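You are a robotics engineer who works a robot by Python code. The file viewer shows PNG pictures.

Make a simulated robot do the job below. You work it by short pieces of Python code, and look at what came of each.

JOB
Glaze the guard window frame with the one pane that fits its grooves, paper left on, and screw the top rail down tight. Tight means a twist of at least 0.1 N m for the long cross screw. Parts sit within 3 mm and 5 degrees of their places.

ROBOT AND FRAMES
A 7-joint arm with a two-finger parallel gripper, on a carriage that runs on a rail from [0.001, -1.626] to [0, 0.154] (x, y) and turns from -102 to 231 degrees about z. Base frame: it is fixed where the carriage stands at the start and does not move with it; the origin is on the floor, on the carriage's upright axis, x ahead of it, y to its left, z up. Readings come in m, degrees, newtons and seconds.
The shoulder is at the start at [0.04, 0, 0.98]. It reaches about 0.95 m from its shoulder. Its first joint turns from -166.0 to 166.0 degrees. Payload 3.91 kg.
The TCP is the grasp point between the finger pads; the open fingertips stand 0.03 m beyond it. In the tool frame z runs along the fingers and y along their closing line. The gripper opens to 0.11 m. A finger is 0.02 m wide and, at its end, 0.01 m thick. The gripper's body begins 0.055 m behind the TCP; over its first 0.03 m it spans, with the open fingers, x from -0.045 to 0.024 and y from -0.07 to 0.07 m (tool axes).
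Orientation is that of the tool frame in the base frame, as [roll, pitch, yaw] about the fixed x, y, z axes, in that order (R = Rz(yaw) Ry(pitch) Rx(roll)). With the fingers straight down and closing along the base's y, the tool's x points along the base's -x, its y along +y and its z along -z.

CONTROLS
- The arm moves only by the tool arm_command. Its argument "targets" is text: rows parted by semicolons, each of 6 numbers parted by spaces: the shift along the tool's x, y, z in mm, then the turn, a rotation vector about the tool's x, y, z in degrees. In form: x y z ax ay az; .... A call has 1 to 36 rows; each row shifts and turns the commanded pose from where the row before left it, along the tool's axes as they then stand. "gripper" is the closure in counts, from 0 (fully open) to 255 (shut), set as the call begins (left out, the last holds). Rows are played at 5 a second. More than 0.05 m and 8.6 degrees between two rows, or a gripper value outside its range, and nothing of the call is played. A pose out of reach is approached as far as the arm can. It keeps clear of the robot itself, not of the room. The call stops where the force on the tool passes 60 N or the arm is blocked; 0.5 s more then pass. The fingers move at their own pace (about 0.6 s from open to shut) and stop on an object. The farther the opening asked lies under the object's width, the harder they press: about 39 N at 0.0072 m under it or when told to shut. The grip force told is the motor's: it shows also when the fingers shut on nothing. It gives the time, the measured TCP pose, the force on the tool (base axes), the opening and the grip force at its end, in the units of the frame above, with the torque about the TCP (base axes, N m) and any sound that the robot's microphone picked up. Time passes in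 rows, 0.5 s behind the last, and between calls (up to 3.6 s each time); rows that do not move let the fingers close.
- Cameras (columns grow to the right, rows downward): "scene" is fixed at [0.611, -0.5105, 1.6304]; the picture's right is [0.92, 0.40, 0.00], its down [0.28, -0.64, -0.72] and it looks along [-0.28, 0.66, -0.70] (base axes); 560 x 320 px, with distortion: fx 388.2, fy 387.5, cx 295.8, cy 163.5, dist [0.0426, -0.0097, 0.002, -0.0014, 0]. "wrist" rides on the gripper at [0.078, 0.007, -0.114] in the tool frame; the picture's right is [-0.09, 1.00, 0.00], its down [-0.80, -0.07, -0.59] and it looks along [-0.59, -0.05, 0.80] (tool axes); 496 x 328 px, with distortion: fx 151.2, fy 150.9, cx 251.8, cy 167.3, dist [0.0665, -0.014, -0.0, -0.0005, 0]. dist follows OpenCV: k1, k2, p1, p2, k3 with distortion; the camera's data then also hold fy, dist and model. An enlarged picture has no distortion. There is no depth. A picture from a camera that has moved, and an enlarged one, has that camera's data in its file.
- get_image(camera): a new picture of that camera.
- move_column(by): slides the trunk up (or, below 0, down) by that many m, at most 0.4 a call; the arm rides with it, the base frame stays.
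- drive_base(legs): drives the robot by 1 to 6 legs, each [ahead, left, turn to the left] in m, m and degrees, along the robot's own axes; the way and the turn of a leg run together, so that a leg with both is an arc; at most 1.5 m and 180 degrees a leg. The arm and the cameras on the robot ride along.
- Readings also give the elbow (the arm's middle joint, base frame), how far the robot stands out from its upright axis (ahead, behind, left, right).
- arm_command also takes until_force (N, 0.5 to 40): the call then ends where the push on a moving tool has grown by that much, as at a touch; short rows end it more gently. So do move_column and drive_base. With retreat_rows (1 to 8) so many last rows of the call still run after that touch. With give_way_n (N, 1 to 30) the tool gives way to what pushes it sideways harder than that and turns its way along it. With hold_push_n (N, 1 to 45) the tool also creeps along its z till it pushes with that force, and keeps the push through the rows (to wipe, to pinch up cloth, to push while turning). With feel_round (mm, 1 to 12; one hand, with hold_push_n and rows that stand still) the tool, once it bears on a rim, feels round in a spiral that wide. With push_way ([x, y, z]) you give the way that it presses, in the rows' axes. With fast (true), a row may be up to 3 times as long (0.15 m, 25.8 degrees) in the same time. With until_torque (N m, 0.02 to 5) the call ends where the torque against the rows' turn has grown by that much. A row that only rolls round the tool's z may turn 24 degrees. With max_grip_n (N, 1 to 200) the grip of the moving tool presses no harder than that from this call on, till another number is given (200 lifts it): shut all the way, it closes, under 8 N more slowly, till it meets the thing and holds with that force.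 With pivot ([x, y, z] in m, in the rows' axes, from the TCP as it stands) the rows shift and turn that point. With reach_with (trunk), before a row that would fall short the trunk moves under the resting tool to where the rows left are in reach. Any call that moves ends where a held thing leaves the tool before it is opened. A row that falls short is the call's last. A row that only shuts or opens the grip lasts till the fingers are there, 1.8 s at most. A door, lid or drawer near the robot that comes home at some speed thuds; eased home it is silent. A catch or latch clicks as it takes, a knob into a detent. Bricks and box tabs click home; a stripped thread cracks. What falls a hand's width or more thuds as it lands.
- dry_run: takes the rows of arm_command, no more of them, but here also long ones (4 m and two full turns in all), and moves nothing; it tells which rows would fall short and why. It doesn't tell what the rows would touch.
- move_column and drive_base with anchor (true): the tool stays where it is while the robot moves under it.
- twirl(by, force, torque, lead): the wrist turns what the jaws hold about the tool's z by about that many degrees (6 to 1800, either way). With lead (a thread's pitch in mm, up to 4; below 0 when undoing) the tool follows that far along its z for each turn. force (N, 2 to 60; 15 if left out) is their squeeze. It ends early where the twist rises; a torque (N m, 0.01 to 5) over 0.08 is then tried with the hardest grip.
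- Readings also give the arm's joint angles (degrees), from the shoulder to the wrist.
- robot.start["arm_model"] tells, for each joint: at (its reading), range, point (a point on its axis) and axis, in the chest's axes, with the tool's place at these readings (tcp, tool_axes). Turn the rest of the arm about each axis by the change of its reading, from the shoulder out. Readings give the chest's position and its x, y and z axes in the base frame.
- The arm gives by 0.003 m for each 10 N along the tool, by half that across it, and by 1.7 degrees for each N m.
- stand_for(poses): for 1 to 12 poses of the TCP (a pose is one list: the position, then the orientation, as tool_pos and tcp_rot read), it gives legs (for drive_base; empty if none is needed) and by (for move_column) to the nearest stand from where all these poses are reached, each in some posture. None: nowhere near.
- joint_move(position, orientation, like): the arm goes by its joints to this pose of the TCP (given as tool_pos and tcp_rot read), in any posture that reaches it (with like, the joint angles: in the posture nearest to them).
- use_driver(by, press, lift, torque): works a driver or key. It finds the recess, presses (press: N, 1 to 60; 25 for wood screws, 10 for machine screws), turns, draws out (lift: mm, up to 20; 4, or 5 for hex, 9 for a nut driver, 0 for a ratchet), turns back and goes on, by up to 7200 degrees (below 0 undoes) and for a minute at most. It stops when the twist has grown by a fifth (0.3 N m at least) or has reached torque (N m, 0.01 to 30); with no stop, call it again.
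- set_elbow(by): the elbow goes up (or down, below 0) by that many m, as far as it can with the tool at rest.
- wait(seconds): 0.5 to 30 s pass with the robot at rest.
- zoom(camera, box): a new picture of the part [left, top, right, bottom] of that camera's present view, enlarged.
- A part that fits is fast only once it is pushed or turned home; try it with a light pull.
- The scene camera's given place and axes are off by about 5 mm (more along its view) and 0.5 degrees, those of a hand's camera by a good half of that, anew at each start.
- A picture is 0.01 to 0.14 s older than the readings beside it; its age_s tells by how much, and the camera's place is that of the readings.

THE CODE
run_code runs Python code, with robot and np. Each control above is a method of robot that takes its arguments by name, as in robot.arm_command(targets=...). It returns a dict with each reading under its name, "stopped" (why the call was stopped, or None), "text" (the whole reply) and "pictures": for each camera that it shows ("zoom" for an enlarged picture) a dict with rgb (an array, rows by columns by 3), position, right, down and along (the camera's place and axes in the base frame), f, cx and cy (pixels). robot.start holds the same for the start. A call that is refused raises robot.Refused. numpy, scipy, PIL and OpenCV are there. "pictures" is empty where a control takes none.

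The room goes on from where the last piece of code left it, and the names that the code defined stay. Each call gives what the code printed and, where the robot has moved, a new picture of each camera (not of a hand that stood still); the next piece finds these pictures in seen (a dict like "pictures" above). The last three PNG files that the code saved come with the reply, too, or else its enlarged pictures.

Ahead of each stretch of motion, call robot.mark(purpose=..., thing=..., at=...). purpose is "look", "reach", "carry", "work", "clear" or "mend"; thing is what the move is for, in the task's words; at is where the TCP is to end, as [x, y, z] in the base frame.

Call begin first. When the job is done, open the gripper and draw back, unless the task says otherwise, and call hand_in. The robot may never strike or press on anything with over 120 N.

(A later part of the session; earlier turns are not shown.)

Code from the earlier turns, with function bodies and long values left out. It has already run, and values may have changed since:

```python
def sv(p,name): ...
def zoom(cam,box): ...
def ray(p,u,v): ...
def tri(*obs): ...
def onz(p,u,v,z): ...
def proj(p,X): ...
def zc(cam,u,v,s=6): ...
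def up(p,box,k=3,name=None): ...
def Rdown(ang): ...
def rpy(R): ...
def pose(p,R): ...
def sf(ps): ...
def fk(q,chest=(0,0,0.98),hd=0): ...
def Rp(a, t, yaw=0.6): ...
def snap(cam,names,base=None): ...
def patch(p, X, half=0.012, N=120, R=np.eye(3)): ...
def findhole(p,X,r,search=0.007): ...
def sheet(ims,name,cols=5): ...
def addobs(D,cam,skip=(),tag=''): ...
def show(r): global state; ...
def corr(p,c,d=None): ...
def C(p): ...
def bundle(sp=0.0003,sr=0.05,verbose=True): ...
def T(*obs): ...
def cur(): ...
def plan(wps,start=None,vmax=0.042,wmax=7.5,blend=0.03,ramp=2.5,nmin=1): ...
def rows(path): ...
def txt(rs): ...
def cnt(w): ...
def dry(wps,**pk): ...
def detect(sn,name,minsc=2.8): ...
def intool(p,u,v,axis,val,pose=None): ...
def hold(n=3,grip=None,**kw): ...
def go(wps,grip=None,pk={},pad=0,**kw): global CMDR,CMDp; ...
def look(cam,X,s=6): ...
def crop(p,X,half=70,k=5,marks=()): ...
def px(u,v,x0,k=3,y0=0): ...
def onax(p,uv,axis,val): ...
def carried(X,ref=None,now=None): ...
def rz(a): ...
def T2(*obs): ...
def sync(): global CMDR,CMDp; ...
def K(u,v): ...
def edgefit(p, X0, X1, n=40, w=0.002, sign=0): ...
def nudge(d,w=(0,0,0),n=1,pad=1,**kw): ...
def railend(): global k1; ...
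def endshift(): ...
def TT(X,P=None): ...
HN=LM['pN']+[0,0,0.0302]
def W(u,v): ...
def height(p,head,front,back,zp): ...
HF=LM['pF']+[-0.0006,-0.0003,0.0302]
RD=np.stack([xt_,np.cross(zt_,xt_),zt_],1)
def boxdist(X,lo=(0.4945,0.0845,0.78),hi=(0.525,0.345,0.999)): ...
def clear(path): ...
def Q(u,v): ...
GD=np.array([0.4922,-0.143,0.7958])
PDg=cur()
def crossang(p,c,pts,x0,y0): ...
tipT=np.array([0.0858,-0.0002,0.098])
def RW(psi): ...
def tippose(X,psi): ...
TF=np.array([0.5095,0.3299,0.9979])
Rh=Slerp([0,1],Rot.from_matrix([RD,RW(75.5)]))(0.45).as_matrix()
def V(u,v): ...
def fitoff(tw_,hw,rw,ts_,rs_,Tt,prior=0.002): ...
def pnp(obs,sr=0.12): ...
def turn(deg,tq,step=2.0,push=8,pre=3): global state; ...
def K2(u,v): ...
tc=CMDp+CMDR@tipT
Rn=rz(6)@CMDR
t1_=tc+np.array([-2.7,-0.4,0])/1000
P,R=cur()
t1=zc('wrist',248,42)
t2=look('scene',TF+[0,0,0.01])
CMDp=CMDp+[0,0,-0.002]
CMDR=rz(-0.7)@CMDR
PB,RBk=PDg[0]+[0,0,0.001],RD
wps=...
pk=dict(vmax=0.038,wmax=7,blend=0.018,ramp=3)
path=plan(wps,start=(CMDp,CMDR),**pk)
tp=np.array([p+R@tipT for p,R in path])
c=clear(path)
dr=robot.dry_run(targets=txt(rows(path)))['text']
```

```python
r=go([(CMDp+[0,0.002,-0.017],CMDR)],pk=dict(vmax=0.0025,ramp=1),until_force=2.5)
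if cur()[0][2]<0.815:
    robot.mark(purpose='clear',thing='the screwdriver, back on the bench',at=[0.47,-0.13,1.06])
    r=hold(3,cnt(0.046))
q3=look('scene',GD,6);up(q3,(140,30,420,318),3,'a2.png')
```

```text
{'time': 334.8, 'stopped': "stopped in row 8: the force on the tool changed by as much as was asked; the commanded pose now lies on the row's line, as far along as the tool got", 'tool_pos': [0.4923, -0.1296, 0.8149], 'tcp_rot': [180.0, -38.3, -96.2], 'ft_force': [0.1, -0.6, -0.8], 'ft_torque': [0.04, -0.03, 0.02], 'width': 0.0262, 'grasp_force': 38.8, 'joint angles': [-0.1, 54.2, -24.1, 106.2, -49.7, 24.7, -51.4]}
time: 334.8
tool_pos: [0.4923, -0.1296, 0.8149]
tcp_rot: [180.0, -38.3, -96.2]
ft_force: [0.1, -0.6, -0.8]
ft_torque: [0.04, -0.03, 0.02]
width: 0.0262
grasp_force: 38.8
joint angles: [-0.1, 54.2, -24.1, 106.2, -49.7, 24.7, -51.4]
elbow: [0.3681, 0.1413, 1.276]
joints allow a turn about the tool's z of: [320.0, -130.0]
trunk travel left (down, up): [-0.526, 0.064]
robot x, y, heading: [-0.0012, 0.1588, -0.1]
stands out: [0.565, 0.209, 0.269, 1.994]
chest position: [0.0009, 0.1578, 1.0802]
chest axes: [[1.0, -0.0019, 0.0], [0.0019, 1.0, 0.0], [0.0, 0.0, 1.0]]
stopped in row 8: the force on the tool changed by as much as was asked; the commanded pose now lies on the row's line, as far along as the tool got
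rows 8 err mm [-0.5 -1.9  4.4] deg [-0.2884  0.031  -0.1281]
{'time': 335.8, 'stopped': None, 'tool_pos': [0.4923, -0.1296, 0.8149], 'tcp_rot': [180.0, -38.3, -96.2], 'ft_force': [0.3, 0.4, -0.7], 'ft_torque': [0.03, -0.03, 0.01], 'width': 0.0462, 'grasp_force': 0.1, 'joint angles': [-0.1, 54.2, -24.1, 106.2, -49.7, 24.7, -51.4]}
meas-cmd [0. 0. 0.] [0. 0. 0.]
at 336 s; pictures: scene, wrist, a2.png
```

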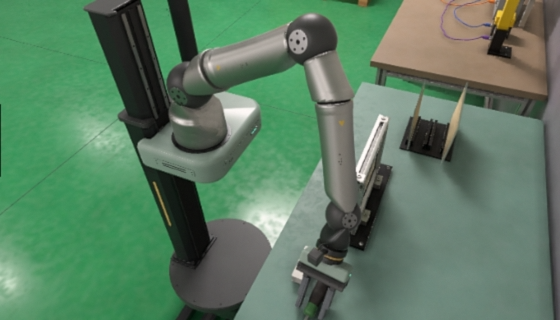

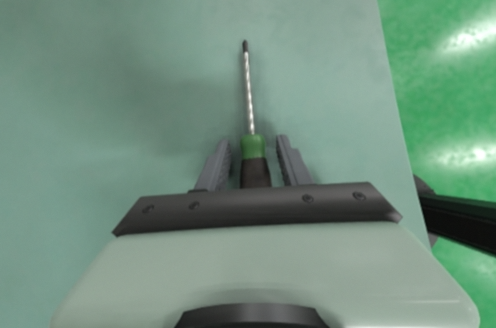

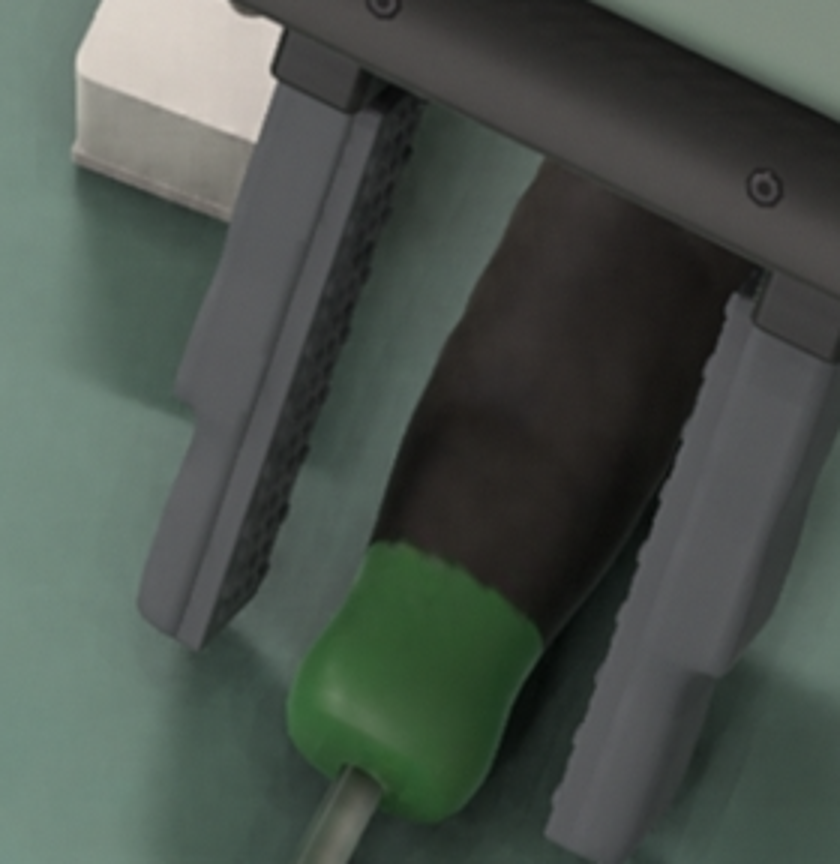

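```python
wps=[(CMDp+[0,0,0.08],CMDR),([0.43,-0.11,1.02],Rdown(235)),([0.35,-0.03,1.14],Rdown(205))]
path=plan(wps,start=(CMDp,CMDR),ramp=3);c=clear(path);dr=robot.dry_run(targets=txt(rows(path)))['text'];print(c,dr)
if min(c.values())>=20 and 'every row' in dr:
    robot.mark(purpose='clear',thing='the hand, away from the finished frame',at=[0.35,-0.03,1.14])
    r=go(wps,pk=dict(ramp=3),pad=1)
    f1=look('scene',[0.51,0.2,0.91],2.2);up(f1,(100,0,460,318),3,'a1.png')
    f2=look('wrist',[0.51,0.21,0.91],3);up(f2,(0,0,496,324),2,'a2.png')
    sN=look('scene',HN+[0,0,-0.01]);sF=look('scene',HF+[0,0,-0.01])
    sheet([up(sN,(215,80,345,240),4),up(sF,(215,80,345,240),4)],'a3.png',2)
```

```text
{'ball': 46, 'flange': 86, 'cam': 180, 'box': 113, 'b+': 135, 'b-': 141, 'tip': 195} every row is in reach
{'time': 339.4, 'stopped': None, 'tool_pos': [0.3499, -0.0309, 1.1397], 'tcp_rot': [-179.8, 0.2, -154.9], 'ft_force': [-0.5, 0.1, 0.1], 'ft_torque': [0.01, 0.03, 0.0], 'width': 0.0462, 'grasp_force': 0.1, 'joint angles': [30.5, -2.6, -0.7, 117.9, 0.1, 64.5, -56.5]}
rows 17 err mm [-0.1 -0.9 -0.3] deg [-0.0965 -0.2659  0.0997]
at 339 s; pictures: scene, wrist, a1.png, a2.png, a3.png
```

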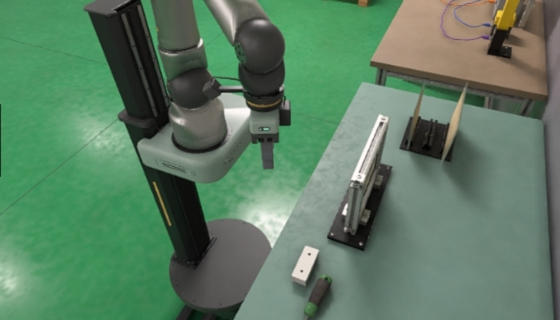

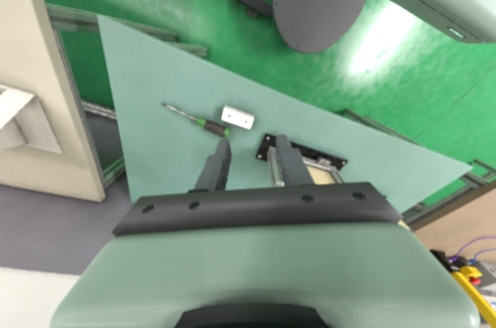

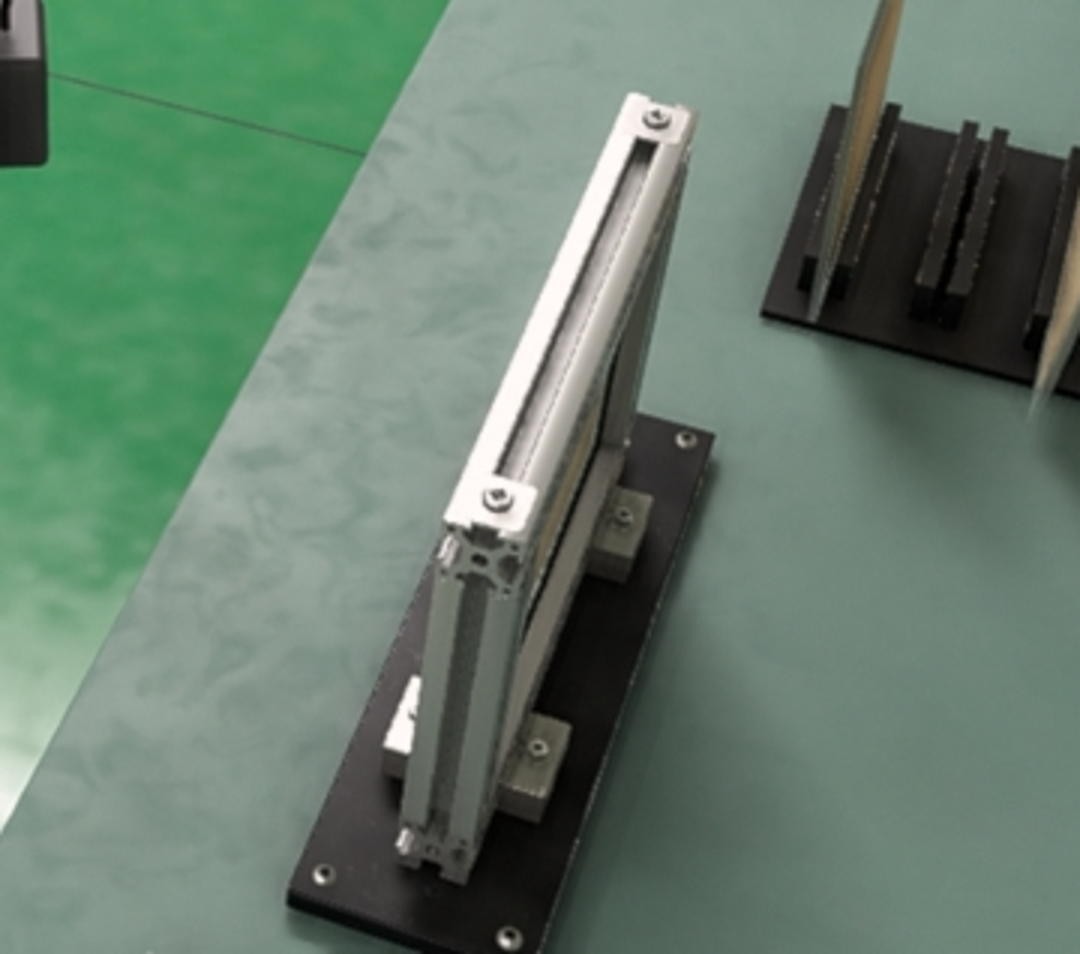

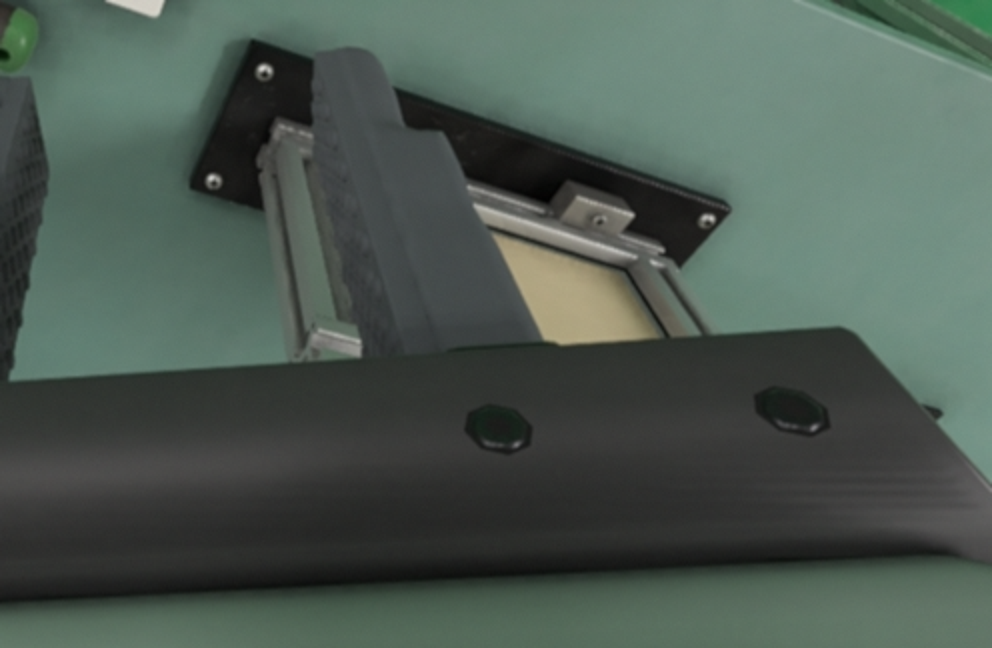

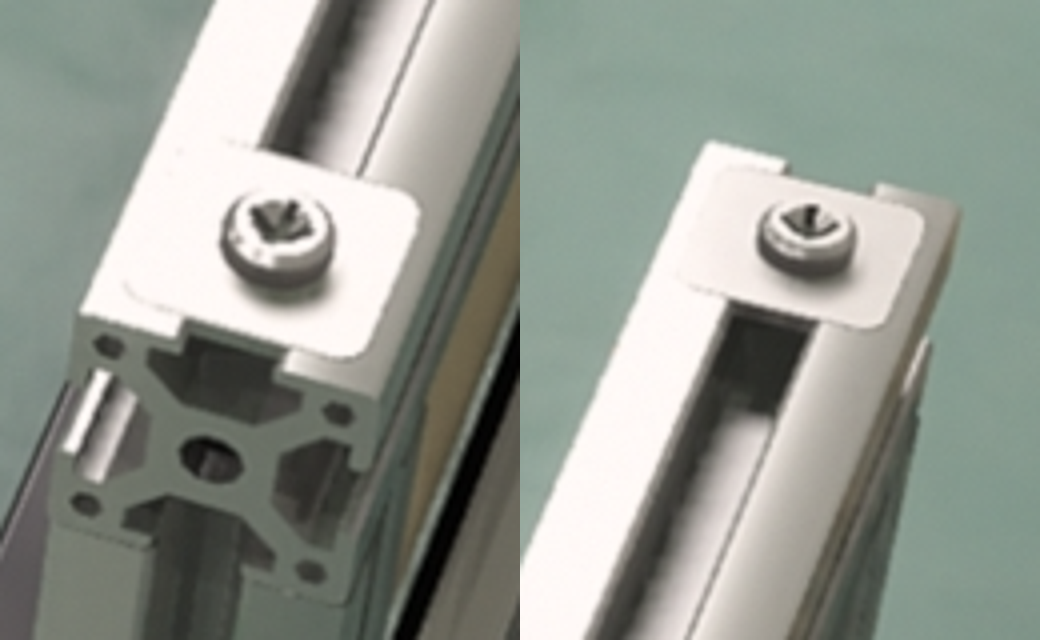

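```python
robot.mark(purpose='clear',thing='the hand, open and away from the finished frame',at=[0.35,-0.03,1.14])
r=hold(1,0)
endshift()
```

```text
{'time': 340.2, 'stopped': None, 'tool_pos': [0.35, -0.031, 1.1398], 'tcp_rot': [-179.8, 0.2, -154.9], 'ft_force': [-0.1, 0.2, -0.4], 'ft_torque': [-0.02, 0.01, -0.01], 'width': 0.1099, 'grasp_force': 0.1, 'joint angles': [30.5, -2.6, -0.8, 117.8, 0.1, 64.6, -56.5]}
meas-cmd [ 0.  -1.  -0.2] [-0.0965 -0.2659  0.0997]
cc 0.9585401494231651 rail end offset mm [-0.2854  0.0293  0.    ]
at 340 s; pictures: scene, wrist, a1.png
```

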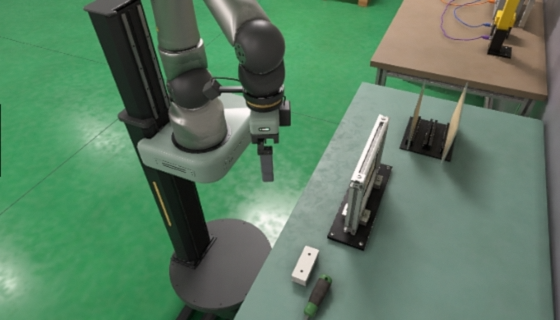

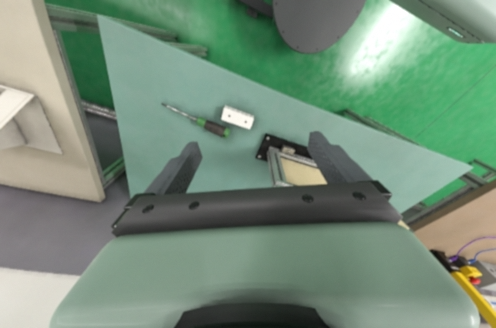

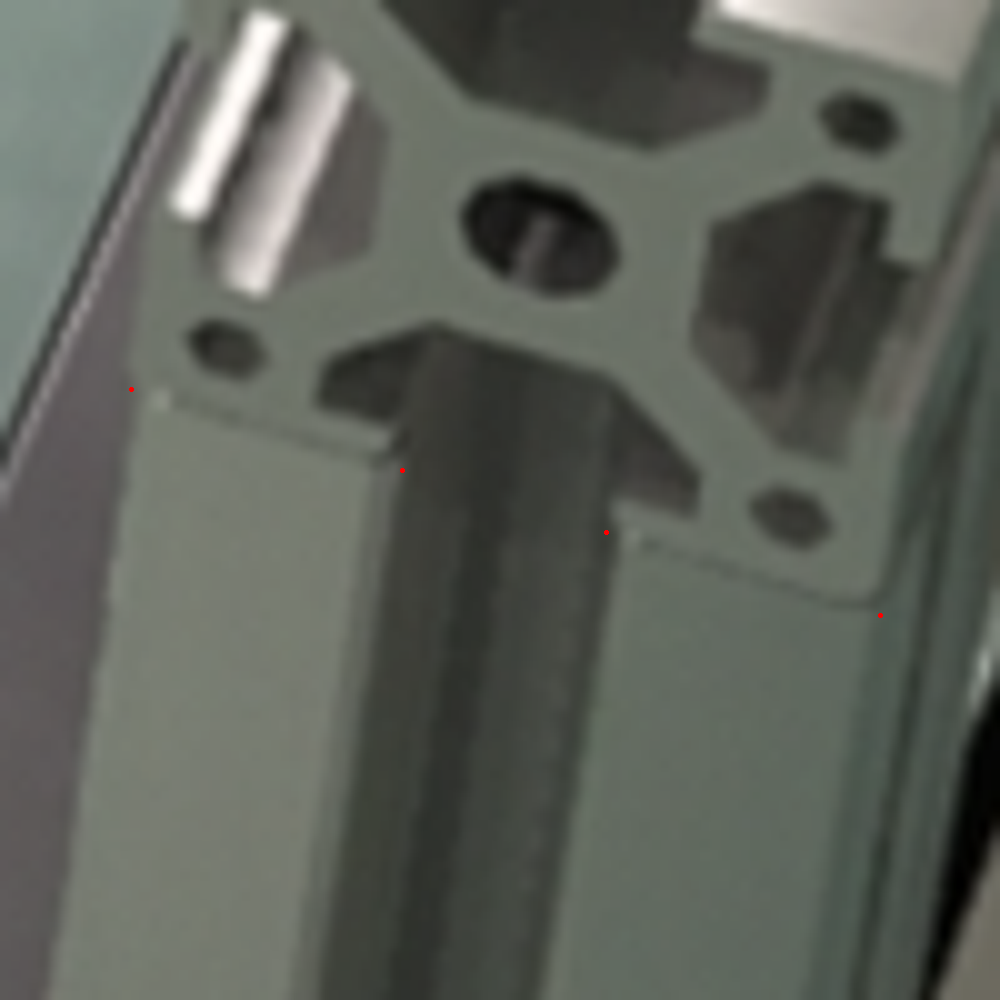

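Request:
hand_in()

```text
Handed in.
```

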